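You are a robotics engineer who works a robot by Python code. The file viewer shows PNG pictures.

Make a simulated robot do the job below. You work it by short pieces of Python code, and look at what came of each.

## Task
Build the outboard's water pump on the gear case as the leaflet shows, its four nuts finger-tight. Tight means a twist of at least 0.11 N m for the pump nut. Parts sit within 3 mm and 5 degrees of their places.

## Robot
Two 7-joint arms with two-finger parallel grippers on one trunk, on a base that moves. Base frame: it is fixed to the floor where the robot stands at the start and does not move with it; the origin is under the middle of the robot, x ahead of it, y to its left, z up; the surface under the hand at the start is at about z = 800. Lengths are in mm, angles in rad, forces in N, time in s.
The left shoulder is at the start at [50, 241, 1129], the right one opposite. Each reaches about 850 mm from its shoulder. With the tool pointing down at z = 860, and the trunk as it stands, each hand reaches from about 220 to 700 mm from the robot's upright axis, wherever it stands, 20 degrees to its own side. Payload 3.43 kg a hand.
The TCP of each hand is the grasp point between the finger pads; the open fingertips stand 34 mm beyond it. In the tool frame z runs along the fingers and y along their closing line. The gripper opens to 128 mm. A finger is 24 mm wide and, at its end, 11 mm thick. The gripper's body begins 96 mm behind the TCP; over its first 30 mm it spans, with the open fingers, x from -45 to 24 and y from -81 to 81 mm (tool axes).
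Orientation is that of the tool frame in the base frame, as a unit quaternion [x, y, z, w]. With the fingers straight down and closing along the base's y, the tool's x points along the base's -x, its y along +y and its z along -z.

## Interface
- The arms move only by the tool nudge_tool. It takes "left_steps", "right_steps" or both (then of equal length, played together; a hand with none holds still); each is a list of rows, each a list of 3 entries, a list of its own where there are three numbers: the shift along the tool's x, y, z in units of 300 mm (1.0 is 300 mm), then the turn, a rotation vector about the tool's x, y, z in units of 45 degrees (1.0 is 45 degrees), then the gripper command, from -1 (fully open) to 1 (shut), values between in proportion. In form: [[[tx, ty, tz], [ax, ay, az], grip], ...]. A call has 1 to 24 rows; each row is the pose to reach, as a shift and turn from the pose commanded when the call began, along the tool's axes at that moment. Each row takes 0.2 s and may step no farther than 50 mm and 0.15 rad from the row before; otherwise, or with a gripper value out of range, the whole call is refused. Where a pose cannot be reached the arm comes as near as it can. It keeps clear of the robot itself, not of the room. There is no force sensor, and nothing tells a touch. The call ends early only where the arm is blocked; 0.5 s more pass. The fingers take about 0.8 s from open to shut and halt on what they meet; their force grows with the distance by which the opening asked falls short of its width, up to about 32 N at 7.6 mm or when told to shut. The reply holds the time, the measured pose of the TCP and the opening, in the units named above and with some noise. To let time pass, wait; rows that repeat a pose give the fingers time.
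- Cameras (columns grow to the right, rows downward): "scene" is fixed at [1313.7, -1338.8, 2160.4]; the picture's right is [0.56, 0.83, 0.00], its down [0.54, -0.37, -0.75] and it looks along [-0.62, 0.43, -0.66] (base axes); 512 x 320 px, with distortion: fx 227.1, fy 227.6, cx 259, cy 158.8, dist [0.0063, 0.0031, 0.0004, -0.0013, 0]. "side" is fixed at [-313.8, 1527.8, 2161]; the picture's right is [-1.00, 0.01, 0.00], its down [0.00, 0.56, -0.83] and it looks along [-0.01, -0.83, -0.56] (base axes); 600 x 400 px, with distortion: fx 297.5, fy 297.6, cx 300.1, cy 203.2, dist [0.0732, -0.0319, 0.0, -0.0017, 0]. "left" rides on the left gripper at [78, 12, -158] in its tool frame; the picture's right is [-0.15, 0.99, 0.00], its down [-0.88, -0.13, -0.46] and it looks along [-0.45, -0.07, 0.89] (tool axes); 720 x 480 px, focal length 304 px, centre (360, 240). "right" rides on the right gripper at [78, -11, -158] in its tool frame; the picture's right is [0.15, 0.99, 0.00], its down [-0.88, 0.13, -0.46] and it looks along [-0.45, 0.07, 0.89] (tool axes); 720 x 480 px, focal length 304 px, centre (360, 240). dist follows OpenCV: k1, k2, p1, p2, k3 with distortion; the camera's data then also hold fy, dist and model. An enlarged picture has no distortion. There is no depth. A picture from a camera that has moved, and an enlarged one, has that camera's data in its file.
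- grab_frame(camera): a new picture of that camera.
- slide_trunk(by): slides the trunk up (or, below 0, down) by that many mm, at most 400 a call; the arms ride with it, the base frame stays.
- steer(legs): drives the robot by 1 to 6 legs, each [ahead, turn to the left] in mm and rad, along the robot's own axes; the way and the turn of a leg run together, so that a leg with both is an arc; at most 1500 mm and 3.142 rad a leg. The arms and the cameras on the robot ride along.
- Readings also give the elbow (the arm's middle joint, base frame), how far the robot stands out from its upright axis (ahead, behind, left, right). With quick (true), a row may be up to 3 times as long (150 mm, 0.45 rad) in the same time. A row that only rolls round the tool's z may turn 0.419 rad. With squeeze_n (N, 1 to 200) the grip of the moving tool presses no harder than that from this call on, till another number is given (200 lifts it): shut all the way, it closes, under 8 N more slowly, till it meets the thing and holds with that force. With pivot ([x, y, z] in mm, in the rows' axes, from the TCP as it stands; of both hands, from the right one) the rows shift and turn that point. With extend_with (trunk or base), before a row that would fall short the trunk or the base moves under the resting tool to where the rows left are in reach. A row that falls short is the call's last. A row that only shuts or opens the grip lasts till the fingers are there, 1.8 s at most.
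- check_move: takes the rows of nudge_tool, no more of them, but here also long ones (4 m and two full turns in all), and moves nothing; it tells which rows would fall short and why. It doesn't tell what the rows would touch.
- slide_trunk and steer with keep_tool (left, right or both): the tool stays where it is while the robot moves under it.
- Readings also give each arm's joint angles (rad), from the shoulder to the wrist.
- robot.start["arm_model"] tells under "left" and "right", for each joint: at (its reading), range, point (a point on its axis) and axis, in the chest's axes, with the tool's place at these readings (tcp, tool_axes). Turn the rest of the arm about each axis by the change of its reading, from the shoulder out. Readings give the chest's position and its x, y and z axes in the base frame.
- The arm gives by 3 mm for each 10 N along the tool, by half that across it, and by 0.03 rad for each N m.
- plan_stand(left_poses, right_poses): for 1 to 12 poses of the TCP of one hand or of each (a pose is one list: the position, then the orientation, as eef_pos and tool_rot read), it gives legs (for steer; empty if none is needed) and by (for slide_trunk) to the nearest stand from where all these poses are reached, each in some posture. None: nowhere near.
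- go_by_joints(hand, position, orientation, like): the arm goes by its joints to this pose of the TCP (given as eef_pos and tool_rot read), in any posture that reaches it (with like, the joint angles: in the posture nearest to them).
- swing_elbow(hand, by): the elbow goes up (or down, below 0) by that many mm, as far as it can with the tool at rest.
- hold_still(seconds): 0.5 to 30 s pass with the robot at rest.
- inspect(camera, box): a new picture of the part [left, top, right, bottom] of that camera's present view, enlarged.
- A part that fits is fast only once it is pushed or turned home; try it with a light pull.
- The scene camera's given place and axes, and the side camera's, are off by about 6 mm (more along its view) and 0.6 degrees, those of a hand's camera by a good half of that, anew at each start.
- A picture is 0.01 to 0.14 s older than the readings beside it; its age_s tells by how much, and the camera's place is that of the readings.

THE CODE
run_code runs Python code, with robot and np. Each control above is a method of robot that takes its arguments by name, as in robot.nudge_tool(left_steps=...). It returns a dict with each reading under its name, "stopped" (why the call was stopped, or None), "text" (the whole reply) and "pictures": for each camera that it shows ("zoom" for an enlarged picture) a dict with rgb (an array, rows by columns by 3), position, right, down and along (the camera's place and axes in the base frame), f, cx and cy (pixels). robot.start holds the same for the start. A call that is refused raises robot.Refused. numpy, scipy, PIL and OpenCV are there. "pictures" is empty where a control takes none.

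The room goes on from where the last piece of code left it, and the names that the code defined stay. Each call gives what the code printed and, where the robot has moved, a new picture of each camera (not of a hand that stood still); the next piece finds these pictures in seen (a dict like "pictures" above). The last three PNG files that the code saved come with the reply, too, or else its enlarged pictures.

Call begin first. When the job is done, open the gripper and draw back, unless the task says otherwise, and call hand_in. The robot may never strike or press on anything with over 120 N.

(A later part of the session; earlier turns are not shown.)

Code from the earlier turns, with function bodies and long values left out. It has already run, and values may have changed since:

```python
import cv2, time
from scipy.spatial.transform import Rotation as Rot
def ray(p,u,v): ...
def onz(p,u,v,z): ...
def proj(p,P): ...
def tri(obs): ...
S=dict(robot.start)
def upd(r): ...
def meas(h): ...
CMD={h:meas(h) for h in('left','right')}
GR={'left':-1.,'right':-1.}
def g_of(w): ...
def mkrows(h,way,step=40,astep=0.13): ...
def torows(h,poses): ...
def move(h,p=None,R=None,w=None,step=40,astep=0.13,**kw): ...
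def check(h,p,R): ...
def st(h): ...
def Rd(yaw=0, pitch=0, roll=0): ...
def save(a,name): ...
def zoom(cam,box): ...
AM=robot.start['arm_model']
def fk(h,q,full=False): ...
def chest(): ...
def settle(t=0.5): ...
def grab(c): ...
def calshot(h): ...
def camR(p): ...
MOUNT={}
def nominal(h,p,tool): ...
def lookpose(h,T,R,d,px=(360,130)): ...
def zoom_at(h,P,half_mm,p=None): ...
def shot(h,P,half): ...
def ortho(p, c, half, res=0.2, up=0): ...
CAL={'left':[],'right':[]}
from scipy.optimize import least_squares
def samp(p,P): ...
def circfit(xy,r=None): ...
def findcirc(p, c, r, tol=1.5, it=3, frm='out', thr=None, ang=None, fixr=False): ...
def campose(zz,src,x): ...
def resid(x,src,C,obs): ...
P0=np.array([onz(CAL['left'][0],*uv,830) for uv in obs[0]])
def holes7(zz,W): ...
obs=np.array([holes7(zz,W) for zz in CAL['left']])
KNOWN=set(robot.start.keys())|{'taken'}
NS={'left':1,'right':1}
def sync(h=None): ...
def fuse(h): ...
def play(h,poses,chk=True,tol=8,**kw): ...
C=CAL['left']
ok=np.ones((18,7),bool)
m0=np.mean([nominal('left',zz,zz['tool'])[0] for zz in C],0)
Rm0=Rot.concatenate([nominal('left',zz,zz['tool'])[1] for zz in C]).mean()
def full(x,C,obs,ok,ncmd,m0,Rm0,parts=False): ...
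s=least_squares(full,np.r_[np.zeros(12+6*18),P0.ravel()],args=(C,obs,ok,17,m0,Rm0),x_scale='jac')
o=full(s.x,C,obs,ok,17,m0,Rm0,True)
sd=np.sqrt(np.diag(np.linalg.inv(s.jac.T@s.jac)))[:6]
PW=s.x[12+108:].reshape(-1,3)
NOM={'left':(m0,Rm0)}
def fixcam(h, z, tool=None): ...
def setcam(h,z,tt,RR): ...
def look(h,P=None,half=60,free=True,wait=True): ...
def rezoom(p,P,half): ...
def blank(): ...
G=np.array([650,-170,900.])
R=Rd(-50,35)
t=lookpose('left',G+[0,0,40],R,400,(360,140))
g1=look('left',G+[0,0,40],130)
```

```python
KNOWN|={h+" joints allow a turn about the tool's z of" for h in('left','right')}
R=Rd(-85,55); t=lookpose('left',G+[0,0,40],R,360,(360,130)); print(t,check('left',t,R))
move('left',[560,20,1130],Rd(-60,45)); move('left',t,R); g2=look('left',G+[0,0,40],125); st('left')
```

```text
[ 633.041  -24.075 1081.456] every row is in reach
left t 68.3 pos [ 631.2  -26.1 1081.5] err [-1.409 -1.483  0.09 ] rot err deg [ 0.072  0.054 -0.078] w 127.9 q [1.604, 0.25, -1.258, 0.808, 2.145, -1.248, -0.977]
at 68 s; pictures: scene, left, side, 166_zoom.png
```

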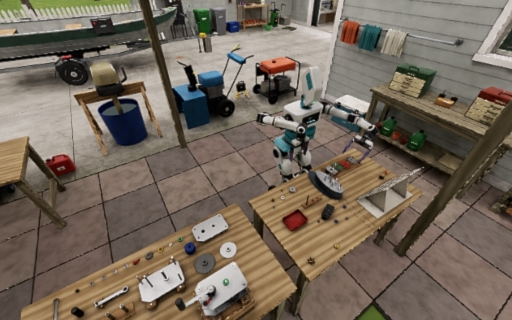

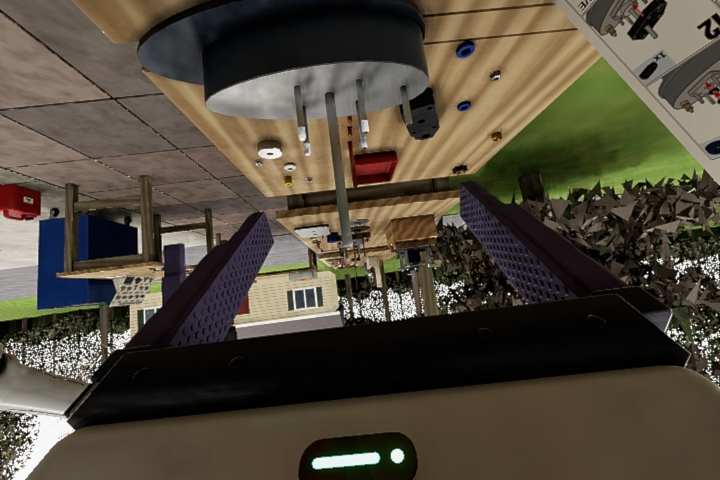

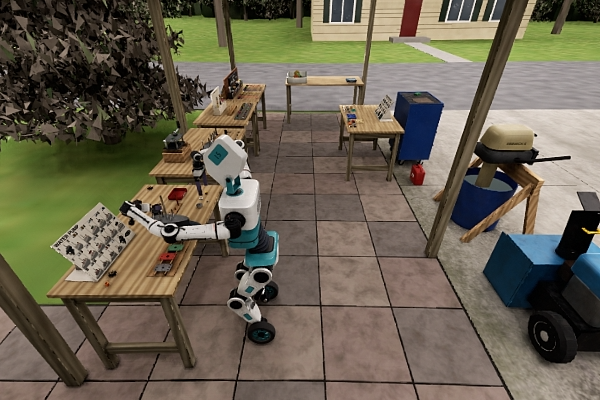

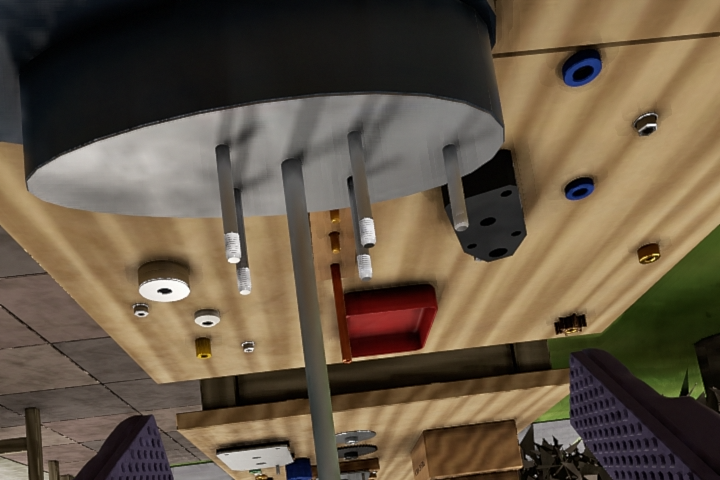

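```python
for n,a,b in [('A',(243,197),(234,259)),('B',(210,248),(245,291)),('C',(361,250),(369,243)),('D',(323,294),(366,277)),('rod',(414,287),(461,226)),('A0',(241,117),(222,148)),('C0',(352,173),(354,134)),('sh0',(283,172),(291,162)),('rod0',(406,230),(450,148)),
  ('seal1',(468,246),(582,70)),('seal2',(410,360),(580,190)),('nut1',(482,321),(647,128)),('bush',(424,454),(649,256)),('housC',(345,349),(489,222)),('tubetop',(168,438),(347,360)),('dow1',(223,283),(335,219)),('dow2',(197,321),(336,248))]:
    print(n,tri([(g1,*a),(g2,*b)]))
w2=look('left',wait=False,free=False)
print('shaft top',tri([(g1,298,448),(w2,347,243)]))
z=rezoom(w2,[650,-195,915],45)
```

```text
A (array([ 583.15 , -174.579,  939.556]), [0.6, 0.6])
B (array([ 582.212, -213.956,  939.364]), [0.86, 0.86])
C (array([ 655.257, -176.916,  938.585]), [0.14, 0.14])
D (array([ 654.371, -216.921,  938.696]), [0.18, 0.18])
rod (array([ 710.86 , -198.466,  923.889]), [0.27, 0.27])
A0 (array([ 583.311, -175.888,  874.966]), [0.05, 0.05])
C0 (array([ 655.601, -176.722,  875.212]), [0.3, 0.3])
sh0 (array([ 619.454, -196.335,  874.249]), [0.5, 0.5])
rod0 (array([ 711.134, -196.911,  875.908]), [0.11, 0.11])
seal1 (array([ 815.012, -235.74 ,  805.021]), [0.21, 0.21])
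seal2 (array([ 865.618, -383.07 ,  804.332]), [0.1, 0.1])
nut1 (array([ 886.706, -299.04 ,  809.003]), [0.04, 0.04])
bush (array([ 992.042, -524.472,  810.763]), [0.75, 0.75])
housC (array([ 776.736, -369.469,  831.151]), [0.64, 0.64])
tubetop (array([ 644.794, -458.998,  908.438]), [0.33, 0.33])
dow1 (array([ 646.153, -344.99 ,  826.781]), [0.08, 0.08])
dow2 (array([ 646.251, -400.74 ,  823.031]), [0.48, 0.48])
shaft top (array([ 618.952, -198.276, 1061.153]), [1.44, 1.44])
at 68 s; pictures: 169_zoom.png
```

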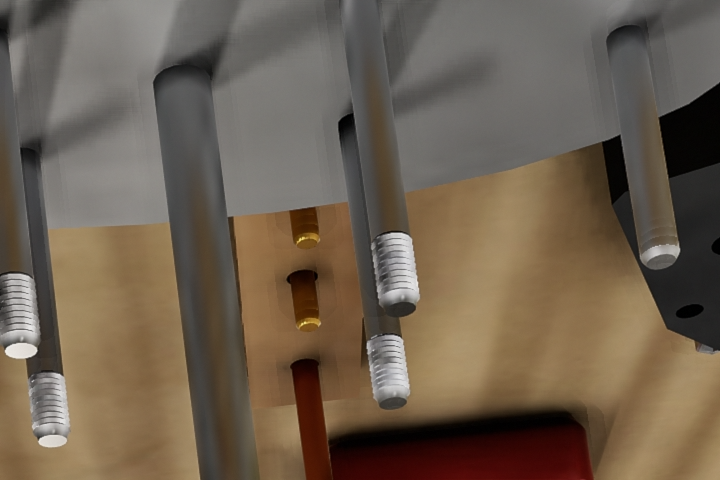

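```python
move('left',[520,130,1110],Rd(-30,20)); move('left',[400,250,1050],Rd(0,0))
for pi in (0,20,35,50):
    R=Rd(0,pi); r=robot.plan_stand(right_poses=[[992,-524,835]+R.as_quat().tolist()]); print(pi,r['text'])
sc=grab('scene'); sd=grab('side')
def projd(p,P):
    q=np.array(P,float)-p['position']; zc=q@p['along']; x=(q@p['right'])/zc; y=(q@p['down'])/zc
    k1,k2,p1,p2,k3=p['dist']; r2=x*x+y*y; f=1+k1*r2+k2*r2**2
    return np.stack([p['cx']+p['f']*(x*f+2*p1*x*y+p2*(r2+2*x*x)),p['cy']+p['fy']*(y*f+p1*(r2+2*y*y)+2*p2*x*y)],-1)
def orthod(p,z,x0=-800,x1=2000,y0=-1600,y1=1400,res=5):
    X,Y=np.meshgrid(np.arange(x1,x0,-res),np.arange(y1,y0,-res),indexing='ij'); uv=projd(p,np.stack([X,Y,X*0+z],-1)).astype(np.float32)
    im=cv2.remap(p['rgb'],uv[...,0],uv[...,1],cv2.INTER_LINEAR)
    for x in range(-500,2000,500): cv2.line(im,(0,(x1-x)//res),(im.shape[1],(x1-x)//res),(255,255,0),1); cv2.putText(im,str(x),(0,(x1-x)//res),0,0.4,(255,255,0))
    for y in range(-1500,1400,500): cv2.line(im,((y1-y)//res,0),((y1-y)//res,im.shape[0]),(255,255,0),1); cv2.putText(im,str(y),((y1-y)//res,12),0,0.4,(255,255,0))
    return im
save(np.hstack([orthod(sc,0),orthod(sc,797)]),'o.png')
zz=zoom('side',[130,130,330,360]); save(zz['rgb'],'o2.png'); print(S['stands out'])
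```

```text
0 legs: [[0.0, -0.244], [1236.9, 0.0], [0.0, 0.244]]
by: 0.0
20 legs: [[0.0, -0.244], [1236.9, 0.0], [0.0, 0.244]]
by: 0.0
35 legs: [[0.0, -1.19], [403.9, 0.0], [0.0, 2.238]]
by: 0.0
50 legs: [[0.0, -1.107], [335.4, 0.0], [0.0, 1.63]]
by: -100.0
[451.0, 280.0, 547.0, 572.0]
at 72 s; pictures: scene, left, side, o.png, o2.png
```

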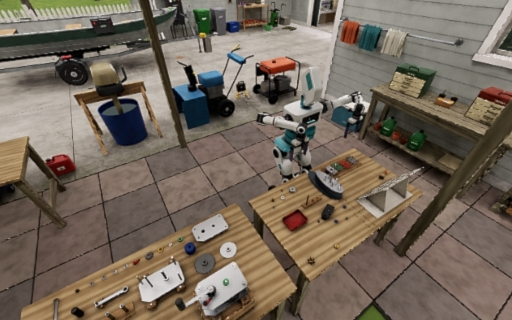

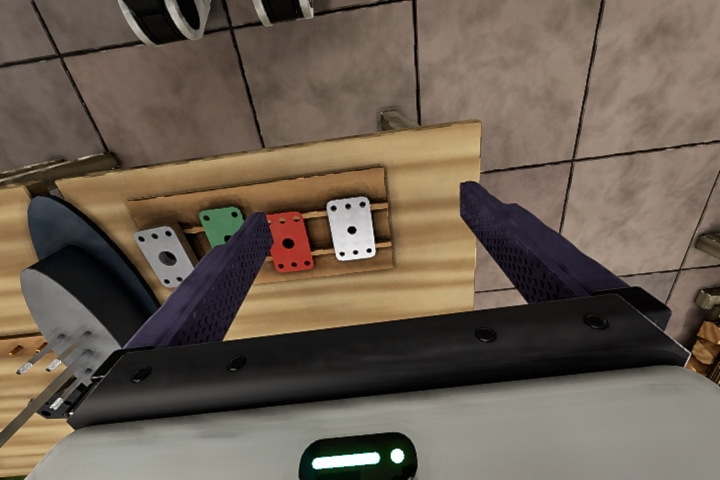

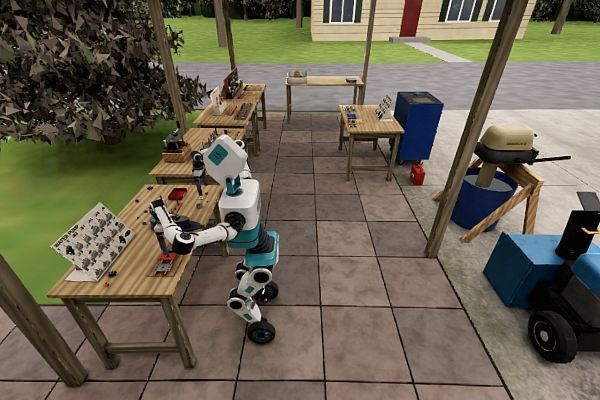

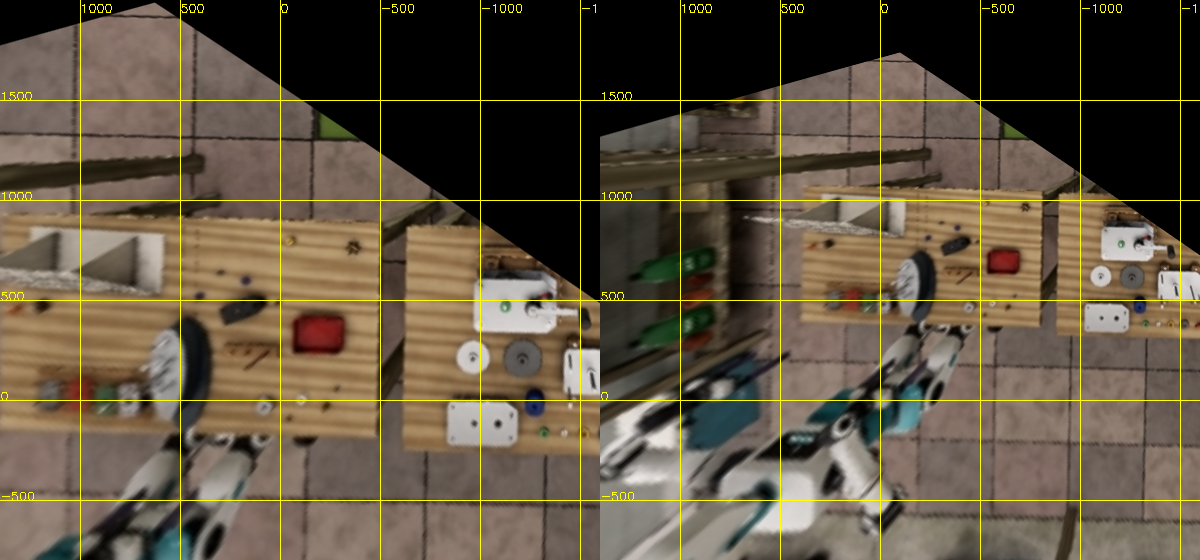

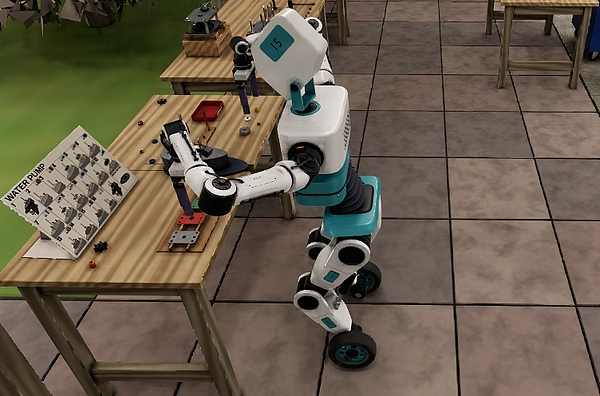

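```python
SH=np.array([619.,-196.5,875.])
def boxpts(x0,x1,y0,y1,z0,z1,d=6):
    g=np.meshgrid(*[np.linspace(a,b,max(2,int((b-a)/d)+1)) for a,b in((x0,x1),(y0,y1),(z0,z1))],indexing='ij'); return np.stack([a.ravel() for a in g],1)
ROUGH=np.vstack([boxpts(-45,24,-81,81,-126,-96),boxpts(-55,55,-81,81,-260,-126,10),boxpts(24,100,-45,45,-190,-135,10),boxpts(-14,14,-90,90,-96,34)])
def shaftclear(t,R,pts=ROUGH):
    P=R.apply(pts)+t; dz=np.maximum(0,P[:,2]-1064); dr=np.maximum(0,np.linalg.norm(P[:,:2]-SH[:2],axis=1)-6); return round(float(np.hypot(dz,dr).min()),1),round(float(P[:,2].min()),1)
NOM['right']=(np.array([77.2,-11.5,-158.9]),Rot.from_matrix(np.array([[0.146,0.989,0],[-0.88,0.13,-0.456],[-0.451,0.066,0.89]]).T)); MOUNT['right']=NOM['right']
B=np.array([503.,-36,833])
viewsR=[(20,0,0,310,(360,130)),(20,25,0,280,(360,55)),(0,10,0,380,(560,100)),(20,10,0,380,(150,110)),(20,0,0,400,(360,250)),(0,30,0,310,(360,130)),(-40,10,0,320,(360,130)),(-60,20,0,340,(360,220)),(20,0,0,290,(360,250)),(60,0,0,300,(360,130)),(90,0,0,310,(360,130)),(125,0,0,330,(360,130)),(70,20,0,340,(360,230)),(40,15,-20,330,(360,130)),(20,-12,0,340,(360,130))]
for y,pi,ro,d,px in viewsR:
    R=Rd(y,pi,ro); t=lookpose('right',B,R,d,px); print(t,shaftclear(t,R),check('right',t,R)[:90])
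```

```text
[537.329 -17.224 981.647] (100.4, 947.6) right hand would fall short: row 2 (row 2: joint 1, 2 at its end (1 is at the shoulder); s
[533.345  -9.431 983.313] (109.1, 946.6) right hand would fall short: row 2 (row 2: joint 1, 2 at its end (1 is at the shoulder); s
[ 564.901 -219.375 1013.468] (28.4, 977.6) every row is in reach
[428.558 160.465 995.944] (306.8, 960.0) right hand would fall short: row 2, 3 (row 2: joint 1, 2 at its end (1 is at the shoulder)
[ 400.881  -90.964 1023.893] (158.9, 989.9) right hand would fall short: row 2 (row 2: joint 1, 2 at its end (1 is at the shoulder); s
[462.175 -30.097 981.072] (142.8, 944.6) right hand would fall short: row 2 (row 2: joint 1, 2 at its end (1 is at the shoulder); s
[513.828 -37.616 995.659] (152.9, 959.7) right hand would fall short: row 2 (row 2: joint 1, 2 at its end (1 is at the shoulder); s
[443.39   51.063 957.772] (271.4, 921.0) right hand would fall short: row 2, 3 (row 2: joint 1, 2 at its end (1 is at the shoulder)
[447.832 -65.616 927.7  ] (111.6, 893.7) right hand would fall short: row 2 (row 2: joint 1, 2 at its end (1 is at the shoulder); s
[517.693   1.616 971.726] (123.3, 937.7) right hand would fall short: row 2 (row 2: joint 1, 2 at its end (1 is at the shoulder); s
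[497.097   2.68  981.647] (130.6, 947.6) right hand would fall short: row 2, 3 (row 2: joint 1, 2, 7 at its end (1 is at the should
[ 477.7     -9.529 1001.488] (147.3, 967.5) right hand would fall short: row 2, 3, 4 (row 2: joint 1, 7 at its end (1 is at the should
[ 473.32  -145.551  950.008] (58.3, 913.3) right hand would fall short: row 3 (row 3: joint 1, 7 at its end (1 is at the shoulder); s
[458.378   8.582 993.47 ] (158.2, 929.3) right hand would fall short: row 2 (row 2: joint 1, 2 at its end (1 is at the shoulder); s
[ 568.15    -6.582 1000.243] (99.9, 964.1) right hand would fall short: row 2 (row 2: joint 1, 2 at its end (1 is at the shoulder); s
at 72 s; pictures: scene, side
```

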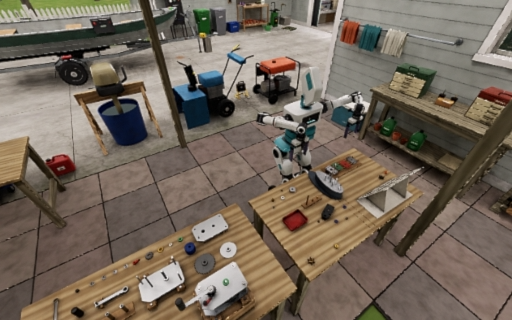

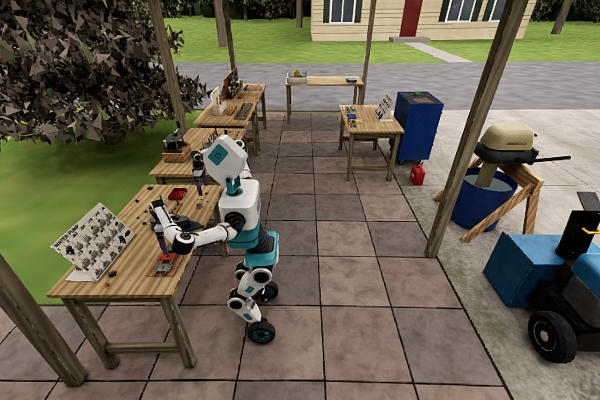

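```python
LIM=np.array(AM['left']['range'])
def ik(h,t,R,q0,base=None,wq=0.3,qref=None):
    # base=(x,y,heading,chest z) or the present chest
    if base is None: c,Cm=chest()
    else: c=np.array([base[0],base[1],base[3]]); Cm=Rot.from_euler('z',base[2]).as_matrix()
    tt=Cm.T@(np.array(t,float)-c); RR=Cm.T@R.as_matrix(); qref=np.array(q0 if qref is None else qref)
    def f(q):
        p,Rt=fk(h,q); return np.r_[p-tt,200*Rot.from_matrix(Rt@RR.T).as_rotvec(),wq*(q-qref)]
    s=least_squares(f,np.clip(q0,LIM[:,0]+.04,LIM[:,1]-.04),bounds=(LIM[:,0]+.03,LIM[:,1]-.03),max_nfev=60)
    return s.x,float(np.linalg.norm(s.fun[:6]))
QL=np.array([1.86,0.5,-1.7,1.4,1.83,-1.6,0.9])
rng=np.random.default_rng(0); sols=[]
for i in range(25):
    q,e=ik('right',[500,-300,1100],Rd(0,0),rng.uniform(LIM[:,0],LIM[:,1]))
    if e<1:
        pts=fk('right',q,True)[2]; print(np.round(q,2),np.round(pts[3]))
```

```text
[ 2.54 -0.29  2.54  1.36 -2.59 -1.41 -0.5 ] [ 233. -165.  239.]
[ 2.47 -0.37  2.37  1.36 -2.45 -1.47 -0.6 ] [ 245. -142.  221.]
[-0.81  2.42  1.02  1.36 -1.04  1.69 -2.62] [ 234. -432.  162.]
[ 1.94  0.78 -1.46  1.36 -1.38  1.98 -2.51] [ 267. -446.   85.]
[-0.64  2.54  0.7   1.36 -0.83  1.55 -2.73] [ 219. -407.  201.]
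[ 2.47 -0.37  2.37  1.36 -2.45 -1.47 -0.6 ] [ 245. -142.  221.]
[ 1.93  0.78 -1.46  1.36  1.76 -1.98  0.63] [ 267. -446.   85.]
[-0.64  2.54  0.7   1.36  2.32 -1.55  0.41] [ 219. -407.  201.]
[ 2.03  0.79 -1.62  1.36 -1.3   1.91 -2.53] [ 259. -446.  103.]
[ 1.93  0.78 -1.46  1.36  1.76 -1.98  0.63] [ 267. -446.   85.]
[ 2.47 -0.37  2.37  1.36  0.7   1.47  2.54] [ 245. -142.  221.]
[ 1.93  0.78 -1.46  1.36  1.76 -1.98  0.63] [ 267. -446.   85.]
[-0.68  2.5   0.78  1.36  2.26 -1.58  0.45] [ 223. -415.  191.]
[ 2.47 -0.37  2.37  1.36  0.7   1.47  2.54] [ 245. -142.  221.]
[ 2.47 -0.37  2.37  1.36 -2.45 -1.47 -0.6 ] [ 245. -142.  221.]
[-0.9   2.39  1.17  1.36  2.02 -1.76  0.56] [ 241. -439.  143.]
at 72 s; pictures: none, as the robot has not moved
```

```python
QN=np.array([1.95,0.8,-1.6,1.6,1.85,-1.7,0.7])
def jpath(h,qa,qb,n=8):
    c,Cm=chest()
    for s_ in np.linspace(0,1,n):
        p,Rt,pts,_=fk(h,qa+(qb-qa)*s_,True); print(np.round(Cm@p+c),np.round(Cm@Rt[:,2],2),'elbow',np.round(Cm@pts[3]+c))
qa=np.array(S['right_joint angles'])
for T,R in [([380,-520,1130],Rd(-20,30)),([450,-560,1250],Rd(0,80))]:
    q,e=ik('right',T,R,QN); print(q,e); jpath('right',qa,q)
```

```text
[ 2.14   1.608 -1.392  1.918  1.485 -1.858  0.58 ] 0.0004904786718117453
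[ 379. -339. 1056.] [ 0. -0. -1.] elbow [ 123. -497. 1289.]
[ 430. -274. 1138.] [ 0.38  0.51 -0.77] elbow [  66. -512. 1280.]
[ 475. -290. 1283.] [ 0.73  0.65 -0.2 ] elbow [  23. -525. 1253.]
[ 484. -403. 1399.] [0.89 0.33 0.31] elbow [  -0. -535. 1215.]
[ 473. -544. 1405.] [ 0.91 -0.18  0.38] elbow [  -4. -543. 1177.]
[ 466. -618. 1314.] [ 0.88 -0.47  0.01] elbow [   9. -549. 1148.]
[ 446. -592. 1200.] [ 0.77 -0.4  -0.49] elbow [  31. -551. 1134.]
[ 380. -520. 1130.] [ 0.47 -0.17 -0.87] elbow [  55. -552. 1136.]
[ 2.231  1.854 -1.49   1.869  1.581 -0.912  0.02 ] 0.0010869600449897935
[ 379. -339. 1056.] [ 0. -0. -1.] elbow [ 123. -497. 1289.]
[ 403. -284. 1126.] [ 0.27  0.46 -0.85] elbow [  64. -507. 1289.]
[ 433. -279. 1248.] [ 0.58  0.7  -0.4 ] elbow [  13. -516. 1269.]
[ 441. -349. 1374.] [0.8  0.59 0.13] elbow [ -25. -524. 1234.]
[ 427. -473. 1437.] [0.86 0.22 0.45] elbow [ -44. -531. 1191.]
[ 419. -582. 1411.] [ 0.9  -0.14  0.42] elbow [ -44. -537. 1148.]
[ 434. -616. 1329.] [ 0.96 -0.24  0.14] elbow [ -30. -541. 1112.]
[ 450. -560. 1250.] [ 0.98 -0.   -0.17] elbow [  -4. -544. 1089.]
at 72 s; pictures: none, as the robot has not moved
```

```python
T,R=[450,-560,1250],Rd(0,80); q,e=ik('right',T,R,QN)
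try:
    r=upd(robot.go_by_joints(hand='right',position=T,orientation=R.as_quat().tolist(),like=q.tolist())); settle(); sync('right'); st('right')
except robot.Refused as ex: print('refused',ex)
```

```text
right t 77.8 pos [ 451.  -561.  1250.9] err [0. 0. 0.] rot err deg [0. 0. 0.] w 128.1 q [0.874, 2.208, -0.733, 1.864, 2.515, -0.321, -0.506]
at 78 s; pictures: scene, right, side
```

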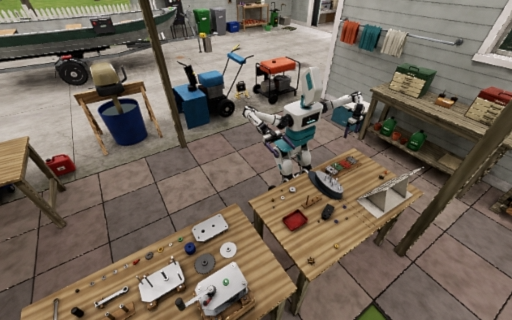

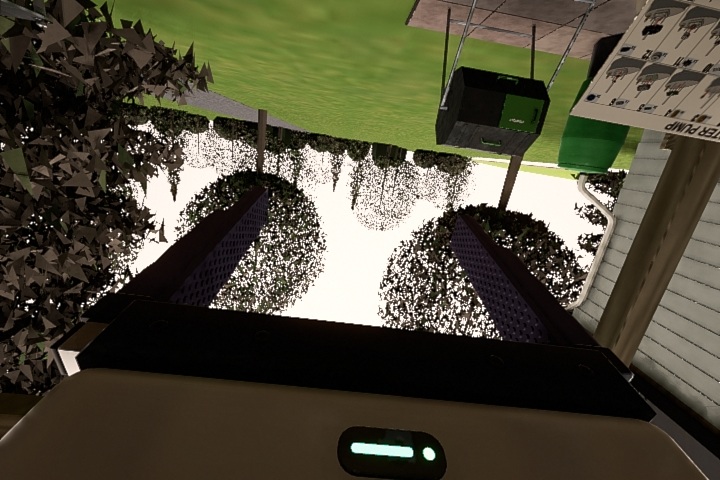

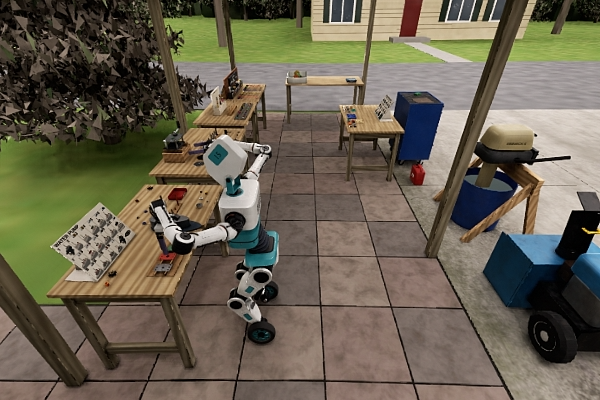

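```python
T,R=[500,-380,1160],Rd(0,30); q,e=ik('right',T,R,QN); print(q,e); jpath('right',np.array(S['right_joint angles']),q,5)
try:
    r=upd(robot.go_by_joints(hand='right',position=T,orientation=R.as_quat().tolist(),like=q.tolist())); settle(); sync('right'); st('right')
except robot.Refused as ex: print('refused',ex)
for y,pi,ro,d,px in viewsR:
    R=Rd(y,pi,ro); t=lookpose('right',B,R,d,px); print(t,shaftclear(t,R),check('right',t,R)[:90])
```

```text
[ 2.135  1.166 -1.503  1.713  1.601 -1.672  0.548] 0.0002533673642187102
[ 450. -560. 1250.] [ 0.98  0.   -0.18] elbow [ -74. -498. 1252.]
[ 466. -511. 1174.] [ 0.91  0.25 -0.33] elbow [ -38. -535. 1177.]
[ 487. -440. 1127.] [ 0.75  0.41 -0.52] elbow [  33. -551. 1139.]
[ 500. -389. 1118.] [ 0.58  0.34 -0.74] elbow [ 110. -545. 1149.]
[ 500. -380. 1160.] [ 0.5   0.   -0.87] elbow [ 168. -518. 1205.]
right t 81.1 pos [ 500.1 -378.7 1160.2] err [0. 0. 0.] rot err deg [0. 0. 0.] w 128.1 q [2.056, 1.162, -1.403, 1.714, 1.574, -1.703, 0.552]
[537.329 -17.224 981.647] (100.4, 947.6) every row is in reach
[533.345  -9.431 983.313] (109.1, 946.6) every row is in reach
[ 564.901 -219.375 1013.468] (28.4, 977.6) every row is in reach
[428.558 160.465 995.944] (306.8, 960.0) every row is in reach
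[ 400.881  -90.964 1023.893] (158.9, 989.9) every row is in reach
[462.175 -30.097 981.072] (142.8, 944.6) every row is in reach
[513.828 -37.616 995.659] (152.9, 959.7) every row is in reach
[443.39   51.063 957.772] (271.4, 921.0) every row is in reach
[447.832 -65.616 927.7  ] (111.6, 893.7) every row is in reach
[517.693   1.616 971.726] (123.3, 937.7) every row is in reach
[497.097   2.68  981.647] (130.6, 947.6) every row is in reach
[ 477.7     -9.529 1001.488] (147.3, 967.5) every row is in reach
[ 473.32  -145.551  950.008] (58.3, 913.3) every row is in reach
[458.378   8.582 993.47 ] (158.2, 929.3) every row is in reach
[ 568.15    -6.582 1000.243] (99.9, 964.1) right hand would fall short: row 3 (row 3: the arm is stretched; short by 17.0 mm and 0.03
at 81 s; pictures: scene, right, side
```

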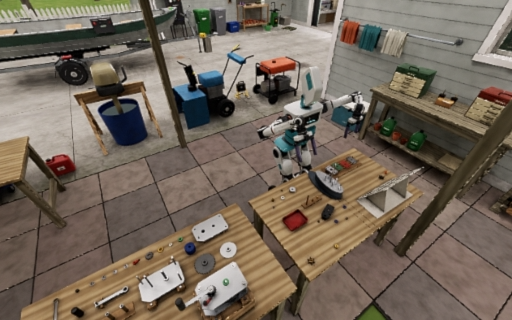

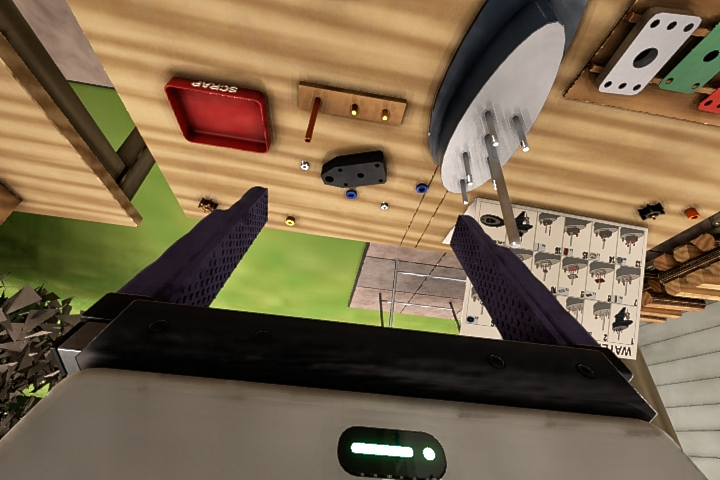

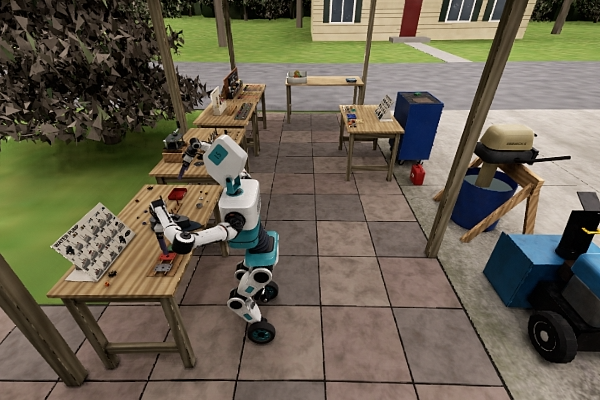

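```python
def go(h,p=None,R=None,w=None,margin=15,**kw):
    # free-air move with a rough clearance test against the shaft and the table
    p=CMD[h][0] if p is None else np.array(p,float); R=CMD[h][1] if R is None else R
    for pp,RR,_ in mkrows(h,[(p,R,0)],20,0.1):
        c,zmin=shaftclear(pp,RR)
        if c<margin or zmin<835: raise RuntimeError(f'path too close at {pp}: shaft {c}, lowest {zmin}')
    return move(h,p,R,w,**kw)
go('left',[380,470,1050],Rd(0,0))
go('right',[470,-200,1130],Rd(10,10))
viewsR=[(0,10,0,380,(520,100)),(20,0,0,400,(360,250)),(20,0,0,310,(360,130)),(20,25,0,280,(360,55)),(20,10,0,380,(170,110)),(0,30,0,310,(360,130)),(-40,10,0,320,(360,130)),(-60,20,0,340,(360,220)),(20,0,0,290,(360,250)),(60,0,0,300,(360,130)),(90,0,0,310,(360,130)),(125,0,0,330,(360,130)),(70,20,0,350,(360,200)),(40,15,-20,330,(360,130)),(20,-5,0,340,(360,130))]
CAL['right']=[]
for y,pi,ro,d,px in viewsR:
    R=Rd(y,pi,ro); t=lookpose('right',B,R,d,px)
    try: go('right',t,R); CAL['right'].append(shot('right',B,65))
    except RuntimeError as ex: print(ex)
ims=[ortho(zz,B,(65,45),0.5)[0] for zz in CAL['right']]; print(len(ims)); ims+=[ims[0]*0]*(16-len(ims))
save(np.vstack([np.hstack(ims[:8]),np.hstack(ims[8:])]),'o.png')
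```

```text
15
at 114 s; pictures: scene, right, left, side, o.png
```

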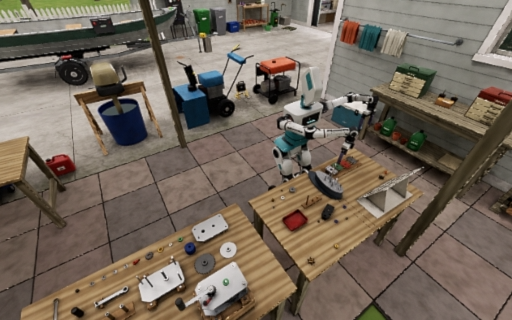

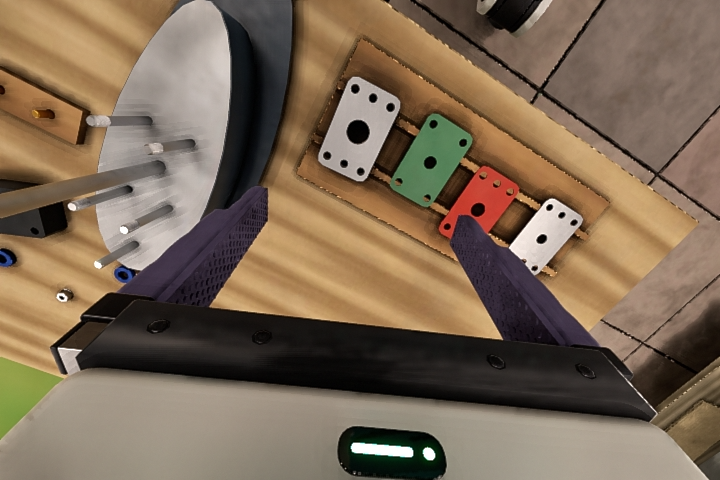

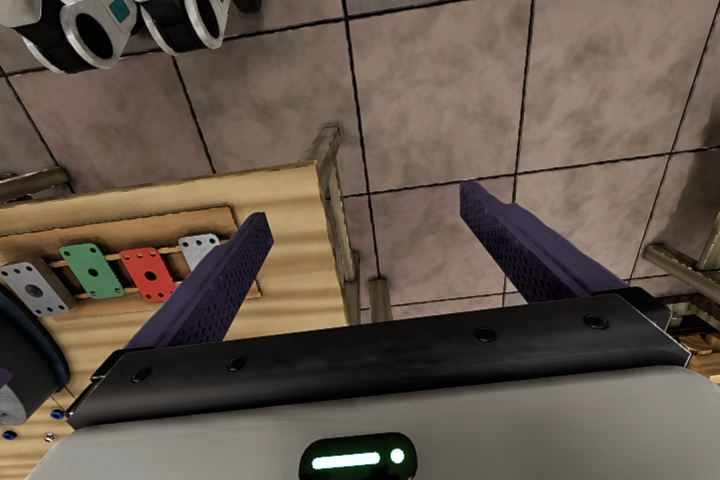

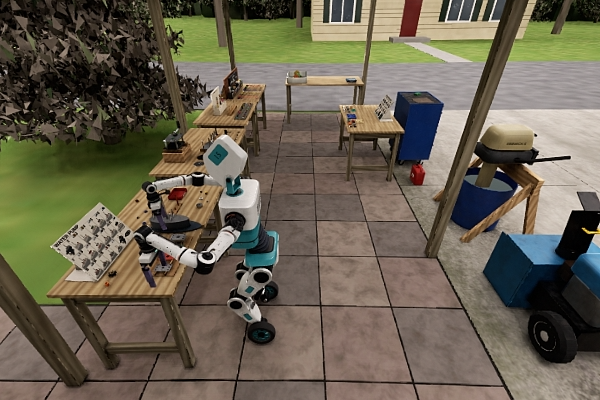

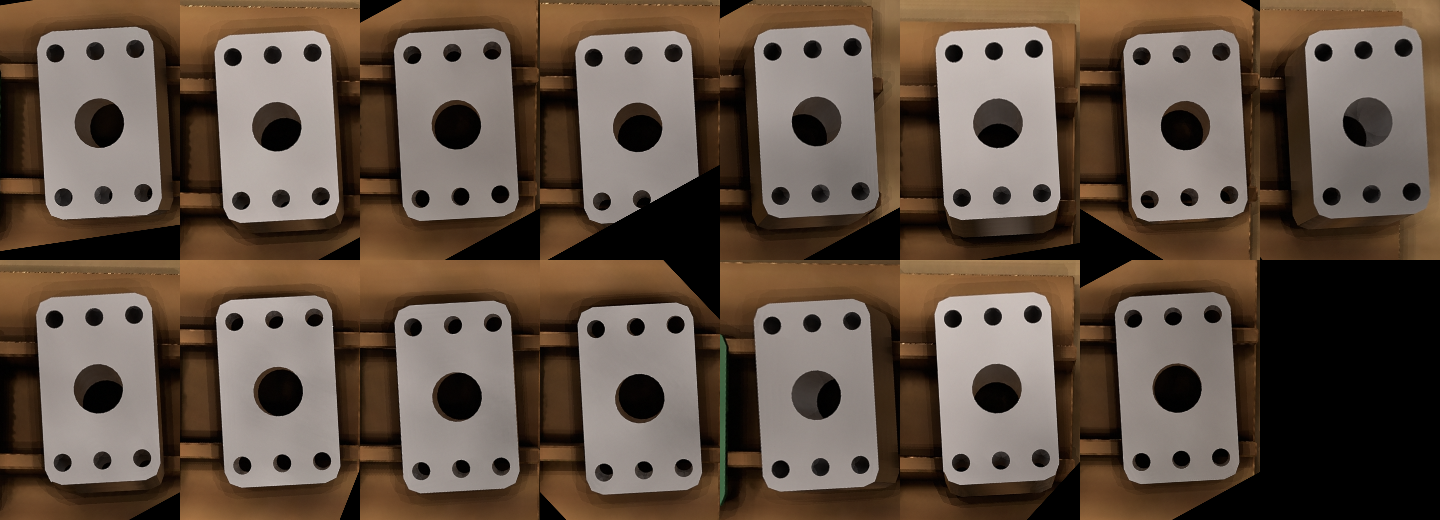

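```python
cen=[(99,123),(277,127),(456,125),(637,127),(816,121),(998,123),(1185,125),(1367,122),(98,388),(278,391),(457,397),(640,398),(816,395),(997,388),(1177,388)]
C=CAL['right']; obsR=[]; okR=np.ones((15,7),bool)
a=np.radians(3.2); ex=np.array([np.cos(a),np.sin(a),0]); ey=np.array([-np.sin(a),np.cos(a),0])
for i,zz in enumerate(C):
    u,v=cen[i]; c0=B+[65-(v%260)*.5,45-(u%180)*.5,0]
    c0,r0,_=findcirc(zz,c0,12.3,2.0)
    row=[findcirc(zz,c0+dx*ex+dy*ey,r,1.3) for dx,dy,r in [(0,0,12.3)]+[(a_*36,b*20,4.4) for a_ in(1,-1) for b in (1,0,-1)]]
    obsR.append([proj(zz,c) for c,_,_ in row]); okR[i]=[x[2]<0.08 for x in row]; print(np.array([x[1] for x in row]),okR[i].sum())
obsR=np.array(obsR); okR[3,5:]=False
m0=np.mean([nominal('right',zz,zz['tool'])[0] for zz in C],0); Rm0=Rot.concatenate([nominal('right',zz,zz['tool'])[1] for zz in C]).mean(); print(m0)
m0=(m0+NOM['left'][0]*[1,-1,1])/2
P0=np.array([onz(C[2],*uv,833) for uv in obsR[2]])
s=least_squares(full,np.r_[np.zeros(12+6*15),P0.ravel()],args=(C,obsR,okR,15,m0,Rm0),x_scale='jac')
o=full(s.x,C,obsR,okR,15,m0,Rm0,True)
print('mount',s.x[:3],np.degrees(s.x[3:6]),'E',s.x[6:9],np.degrees(s.x[9:12])); sd=np.sqrt(np.diag(np.linalg.inv(s.jac.T@s.jac)))[:6]; print('sd',sd[:3],np.degrees(sd[3:]))
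print(o[0].std())
for k in o[1:]: print(k[:,:3].std(0),np.degrees(k[:,3:].std(0)))
PB=s.x[12+90:].reshape(-1,3); print(PB); print(np.linalg.norm(PB[1]-PB[3]),np.linalg.norm(PB[1]-PB[4]))
NOM['right']=(m0,Rm0); MOUNT['right']=(m0+s.x[:3],Rm0*Rot.from_rotvec(s.x[3:6]))
```

```text
[12.379  4.512  4.526  4.528  4.515  4.532  4.519] 7
[12.347  4.479  4.499  4.495  4.5    4.502  4.502] 7
[12.371  4.504  4.527  4.522  4.512  4.512  4.482] 7
[12.37   4.497  4.506  4.513  4.515  4.538  6.561] 6
[12.41   4.509  4.518  4.521  4.527  4.545  4.54 ] 7
[12.396  4.476  4.489  4.5    4.519  4.528  4.537] 7
[12.328  4.493  4.495  4.499  4.495  4.502  4.504] 7
[12.407  4.508  4.521  4.505  4.517  4.525  4.528] 7
[12.319  4.482  4.484  4.484  4.494  4.502  4.493] 7
[12.357  4.508  4.511  4.518  4.514  4.515  4.508] 7
[12.37   4.513  4.524  4.517  4.516  4.519  4.519] 7
[12.335  4.502  4.501  4.492  4.509  4.518  4.51 ] 7
[12.378  4.484  4.504  4.504  4.495  4.509  4.515] 7
[12.382  4.479  4.496  4.496  4.514  4.523  4.529] 7
[12.327  4.496  4.501  4.506  4.495  4.495  4.501] 7
[  77.547  -12.449 -157.709]
mount [ 2.59  -1.562 -1.693] [ 0.159 -0.136  0.288] E [-0.554 -1.599 -0.807] [-0.058 -0.048  0.076]
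sd [0.329 0.291 0.576] [0.052 0.054 0.056]
0.010809943209172645
[0.55 0.54 0.58] [0.056 0.033 0.069]
[0.496 0.433 0.554] [0.049 0.051 0.044]
[1.21  0.767 0.763] [0.105 0.124 0.109]
[[501.817 -42.337 834.114]
 [536.748 -20.535 834.076]
 [537.766 -40.509 834.081]
 [538.794 -60.474 834.056]
 [464.856 -24.198 834.114]
 [465.872 -44.162 834.133]
 [466.883 -64.13  834.132]]
39.9915192555637 71.98494523547937
at 114 s; pictures: none, as the robot has not moved
```

```python
go('right',[440,-170,1090],Rd(60,30)); go('right',[420,-120,1100],Rd(90,70))
go('left',[430,230,1010],Rd(0,0),w=20); move('left',w=20)
lp=look('left')
tl,Rl=lp['tool']
def planeview(p,o,eu,ev,u0,u1,v0,v1,res=0.3,grid=20):
    U,V=np.meshgrid(np.arange(u0,u1,res)+res/2,np.arange(v0,v1,res)+res/2)
    uv=proj(p,o+U[...,None]*eu+V[...,None]*ev).astype(np.float32)-0.5
    im=cv2.remap(p['rgb'],uv[...,0],uv[...,1],cv2.INTER_LINEAR); im=(255*(im/255.)**0.6).astype(np.uint8); ov=im.copy()
    for u in range(int(np.ceil(u0/grid))*grid,int(u1),grid): cv2.line(ov,(int((u-u0)/res),0),(int((u-u0)/res),im.shape[0]),(0,255,255),1); cv2.putText(im,str(u),(int((u-u0)/res)+1,10),0,0.35,(255,255,0))
    for v in range(int(np.ceil(v0/grid))*grid,int(v1),grid): cv2.line(ov,(0,int((v-v0)/res)),(im.shape[1],int((v-v0)/res)),(0,255,255),1); cv2.putText(im,str(v),(0,int((v-v0)/res)-2),0,0.35,(255,255,0))
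    return cv2.addWeighted(im,0.7,ov,0.3,0)
z=look('right',tl+[0,0,90],150)
M=Rl.as_matrix()
save(planeview(z,tl-M[:,1]*10,M[:,0],M[:,2],-90,130,-250,50,0.35),'o.png')
```

```text
at 121 s; pictures: scene, right, left, side, o.png
```

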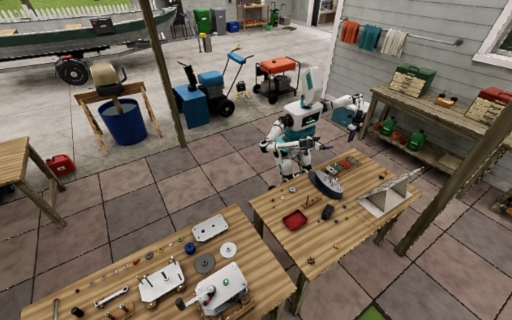

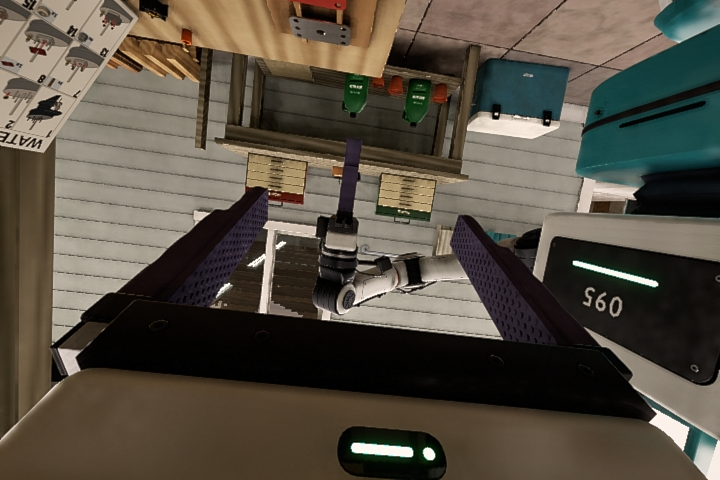

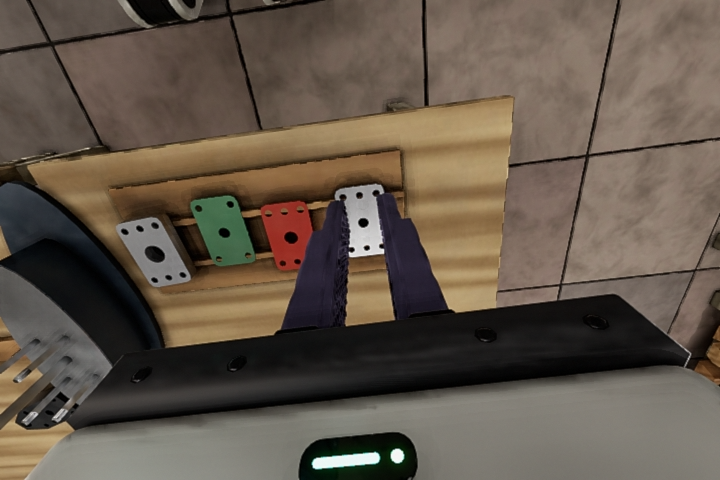

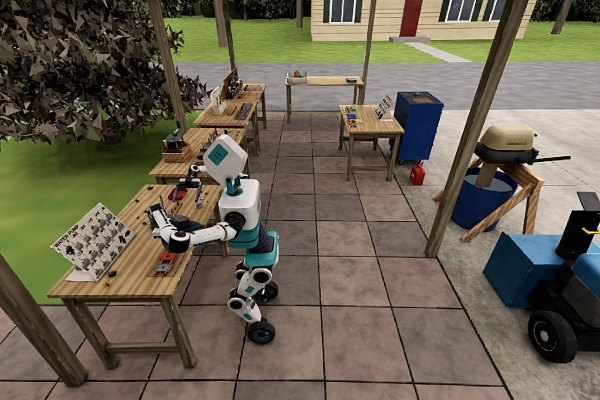

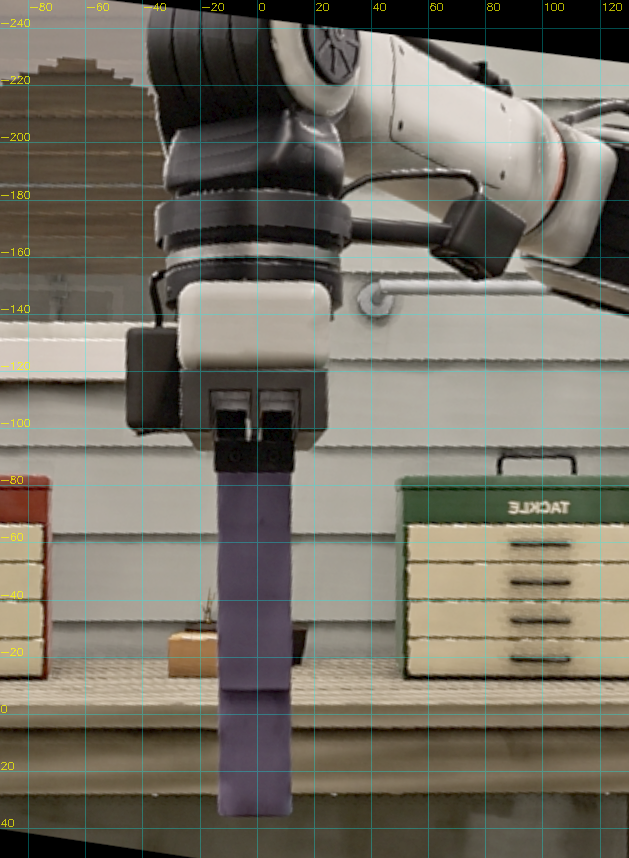

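```python
go('left',[430,200,1010],Rd(-90,0))
lp=look('left'); tl,Rl=lp['tool']; M=Rl.as_matrix()
z=look('right',tl+[0,0,60],115)
im=planeview(z,tl-M[:,0]*12,M[:,1],M[:,2],-100,100,-180,50,0.3,10)
z2=rezoom(z,tl+[0,0,-5],45)
im2=planeview(z2,tl-M[:,0]*12,M[:,1],M[:,2],-40,40,-45,47,0.12,5)
save(np.hstack([im[:766],im2[:766]]),'o.png'); print(S['left_gripper_width'])
```

```text
20.2
at 125 s; pictures: scene, left, side, o.png
```

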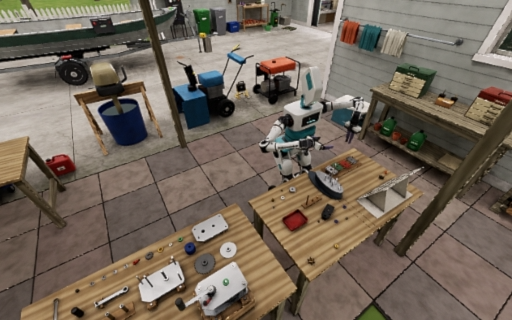

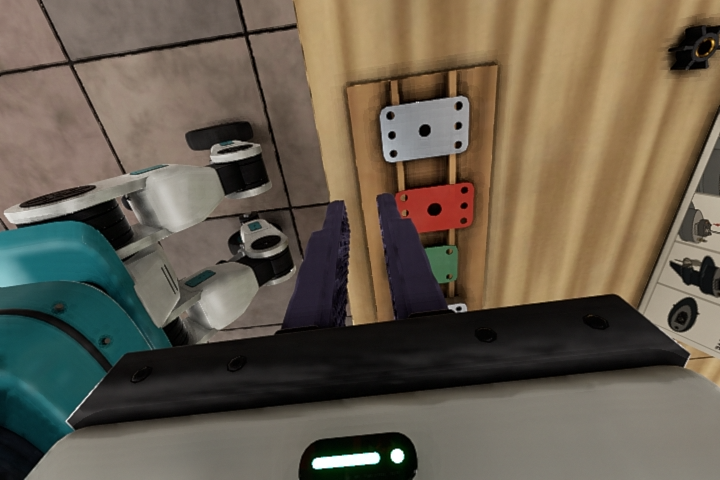

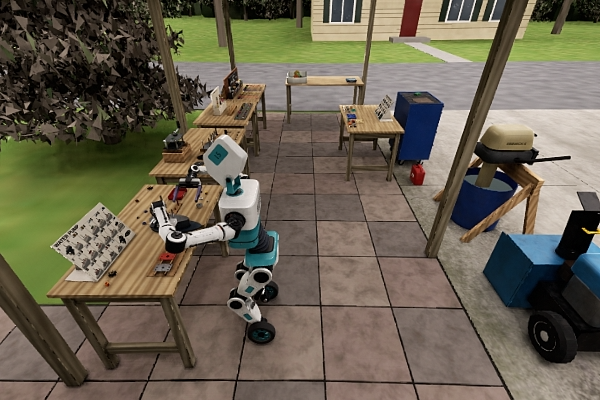

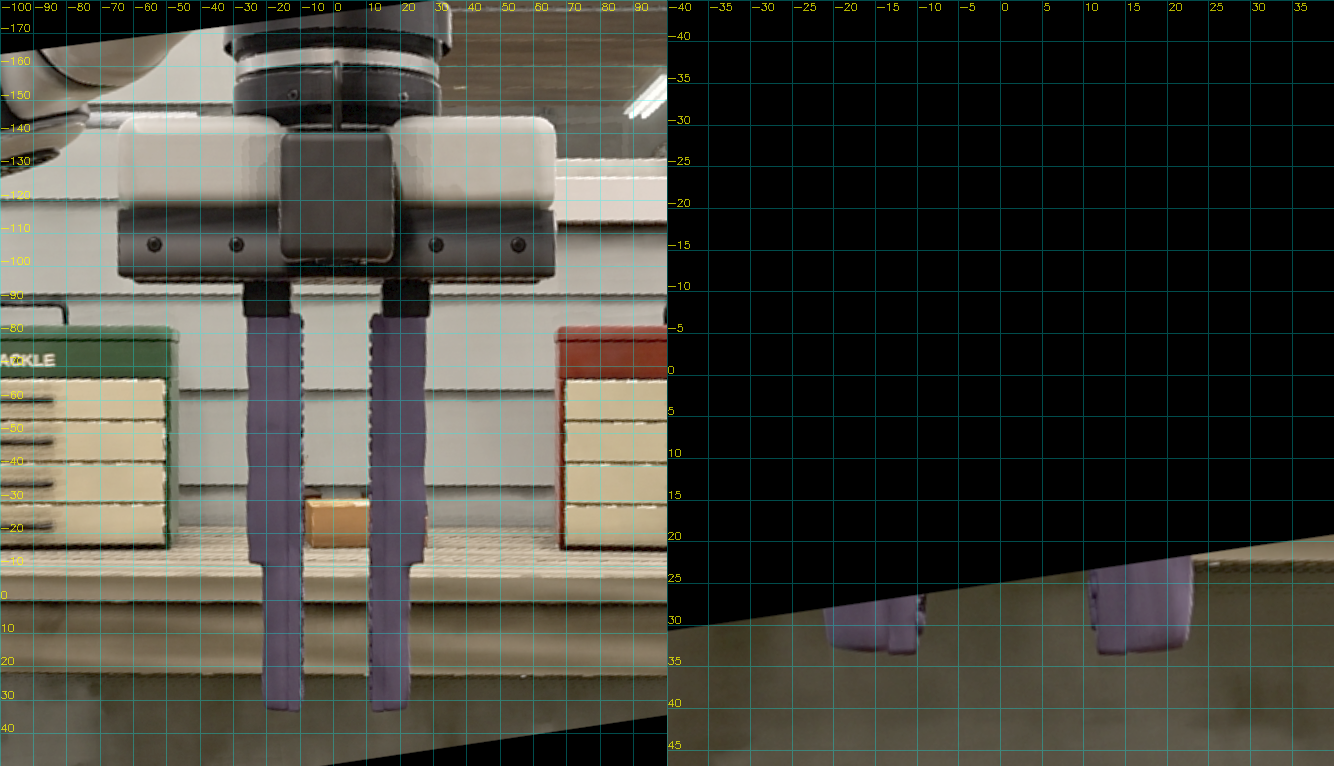

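```python
def rezoom(p,P,half):
    h=p['hand']; pw=dict(p); pw.update(f=303.6,cx=360.,cy=240.); z=zoom_at(h,P,half,pw); z=setcam(h,z,*p['tool']); z['cmd']=p['cmd']; z['read']=p['read']; return z
def hand_pts(w,h='right'):
    s_=1 if h=='left' else -1
    return np.vstack([boxpts(-24,24,-66,66,-146,-96,4),boxpts(-46,-24,-17,17,-136,-97,4),boxpts(-34,34,-34,34,-200,-146,6),boxpts(-42,42,-42,42,-278,-200,8),boxpts(30,66,-15,15,-176,-162,4),boxpts(64,93,11*s_-22,11*s_+22,-184,-152,4)]+
      [boxpts(-12.5,12.5,s*w/2,s*(w/2+12),-10,34,2) if s>0 else boxpts(-12.5,12.5,-(w/2+12),-w/2,-10,34,2) for s in(1,-1)]+[boxpts(-13,13,w/2,w/2+17,-96,-10,3),boxpts(-13,13,-w/2-17,-w/2,-96,-10,3)])
def base(): return np.array(S['robot x, y, heading'])
def drive(legs):
    r=upd(robot.steer(legs=[[float(a),float(b)] for a,b in legs])); extra={k:v for k,v in r.items() if k not in KNOWN}
    settle(); sync(); print('base',base(),extra,'out',S['stands out'])
def trunk(by):
    r=upd(robot.slide_trunk(by=float(by))); settle(); sync(); print('chest',S['chest position'])
go('right',[380,-220,1110],Rd(45,30)); go('right',[340,-280,1110],Rd(0,0))
go('left',[340,280,1110],Rd(0,0),w=128)
print(S['stands out'],S['left_elbow'],S['right_elbow'])
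drive([[0,-np.pi/2],[510,0],[0,np.pi/2]])
```

```text
[388.0, 280.0, 570.0, 571.0] [168.4, 502.9, 1239.9] [188.5, -507.1, 1215.2]
base [   9.    -514.7     -0.012] {} out [389.0, 280.0, 569.0, 570.0]
at 144 s; pictures: scene, right, left, side
```

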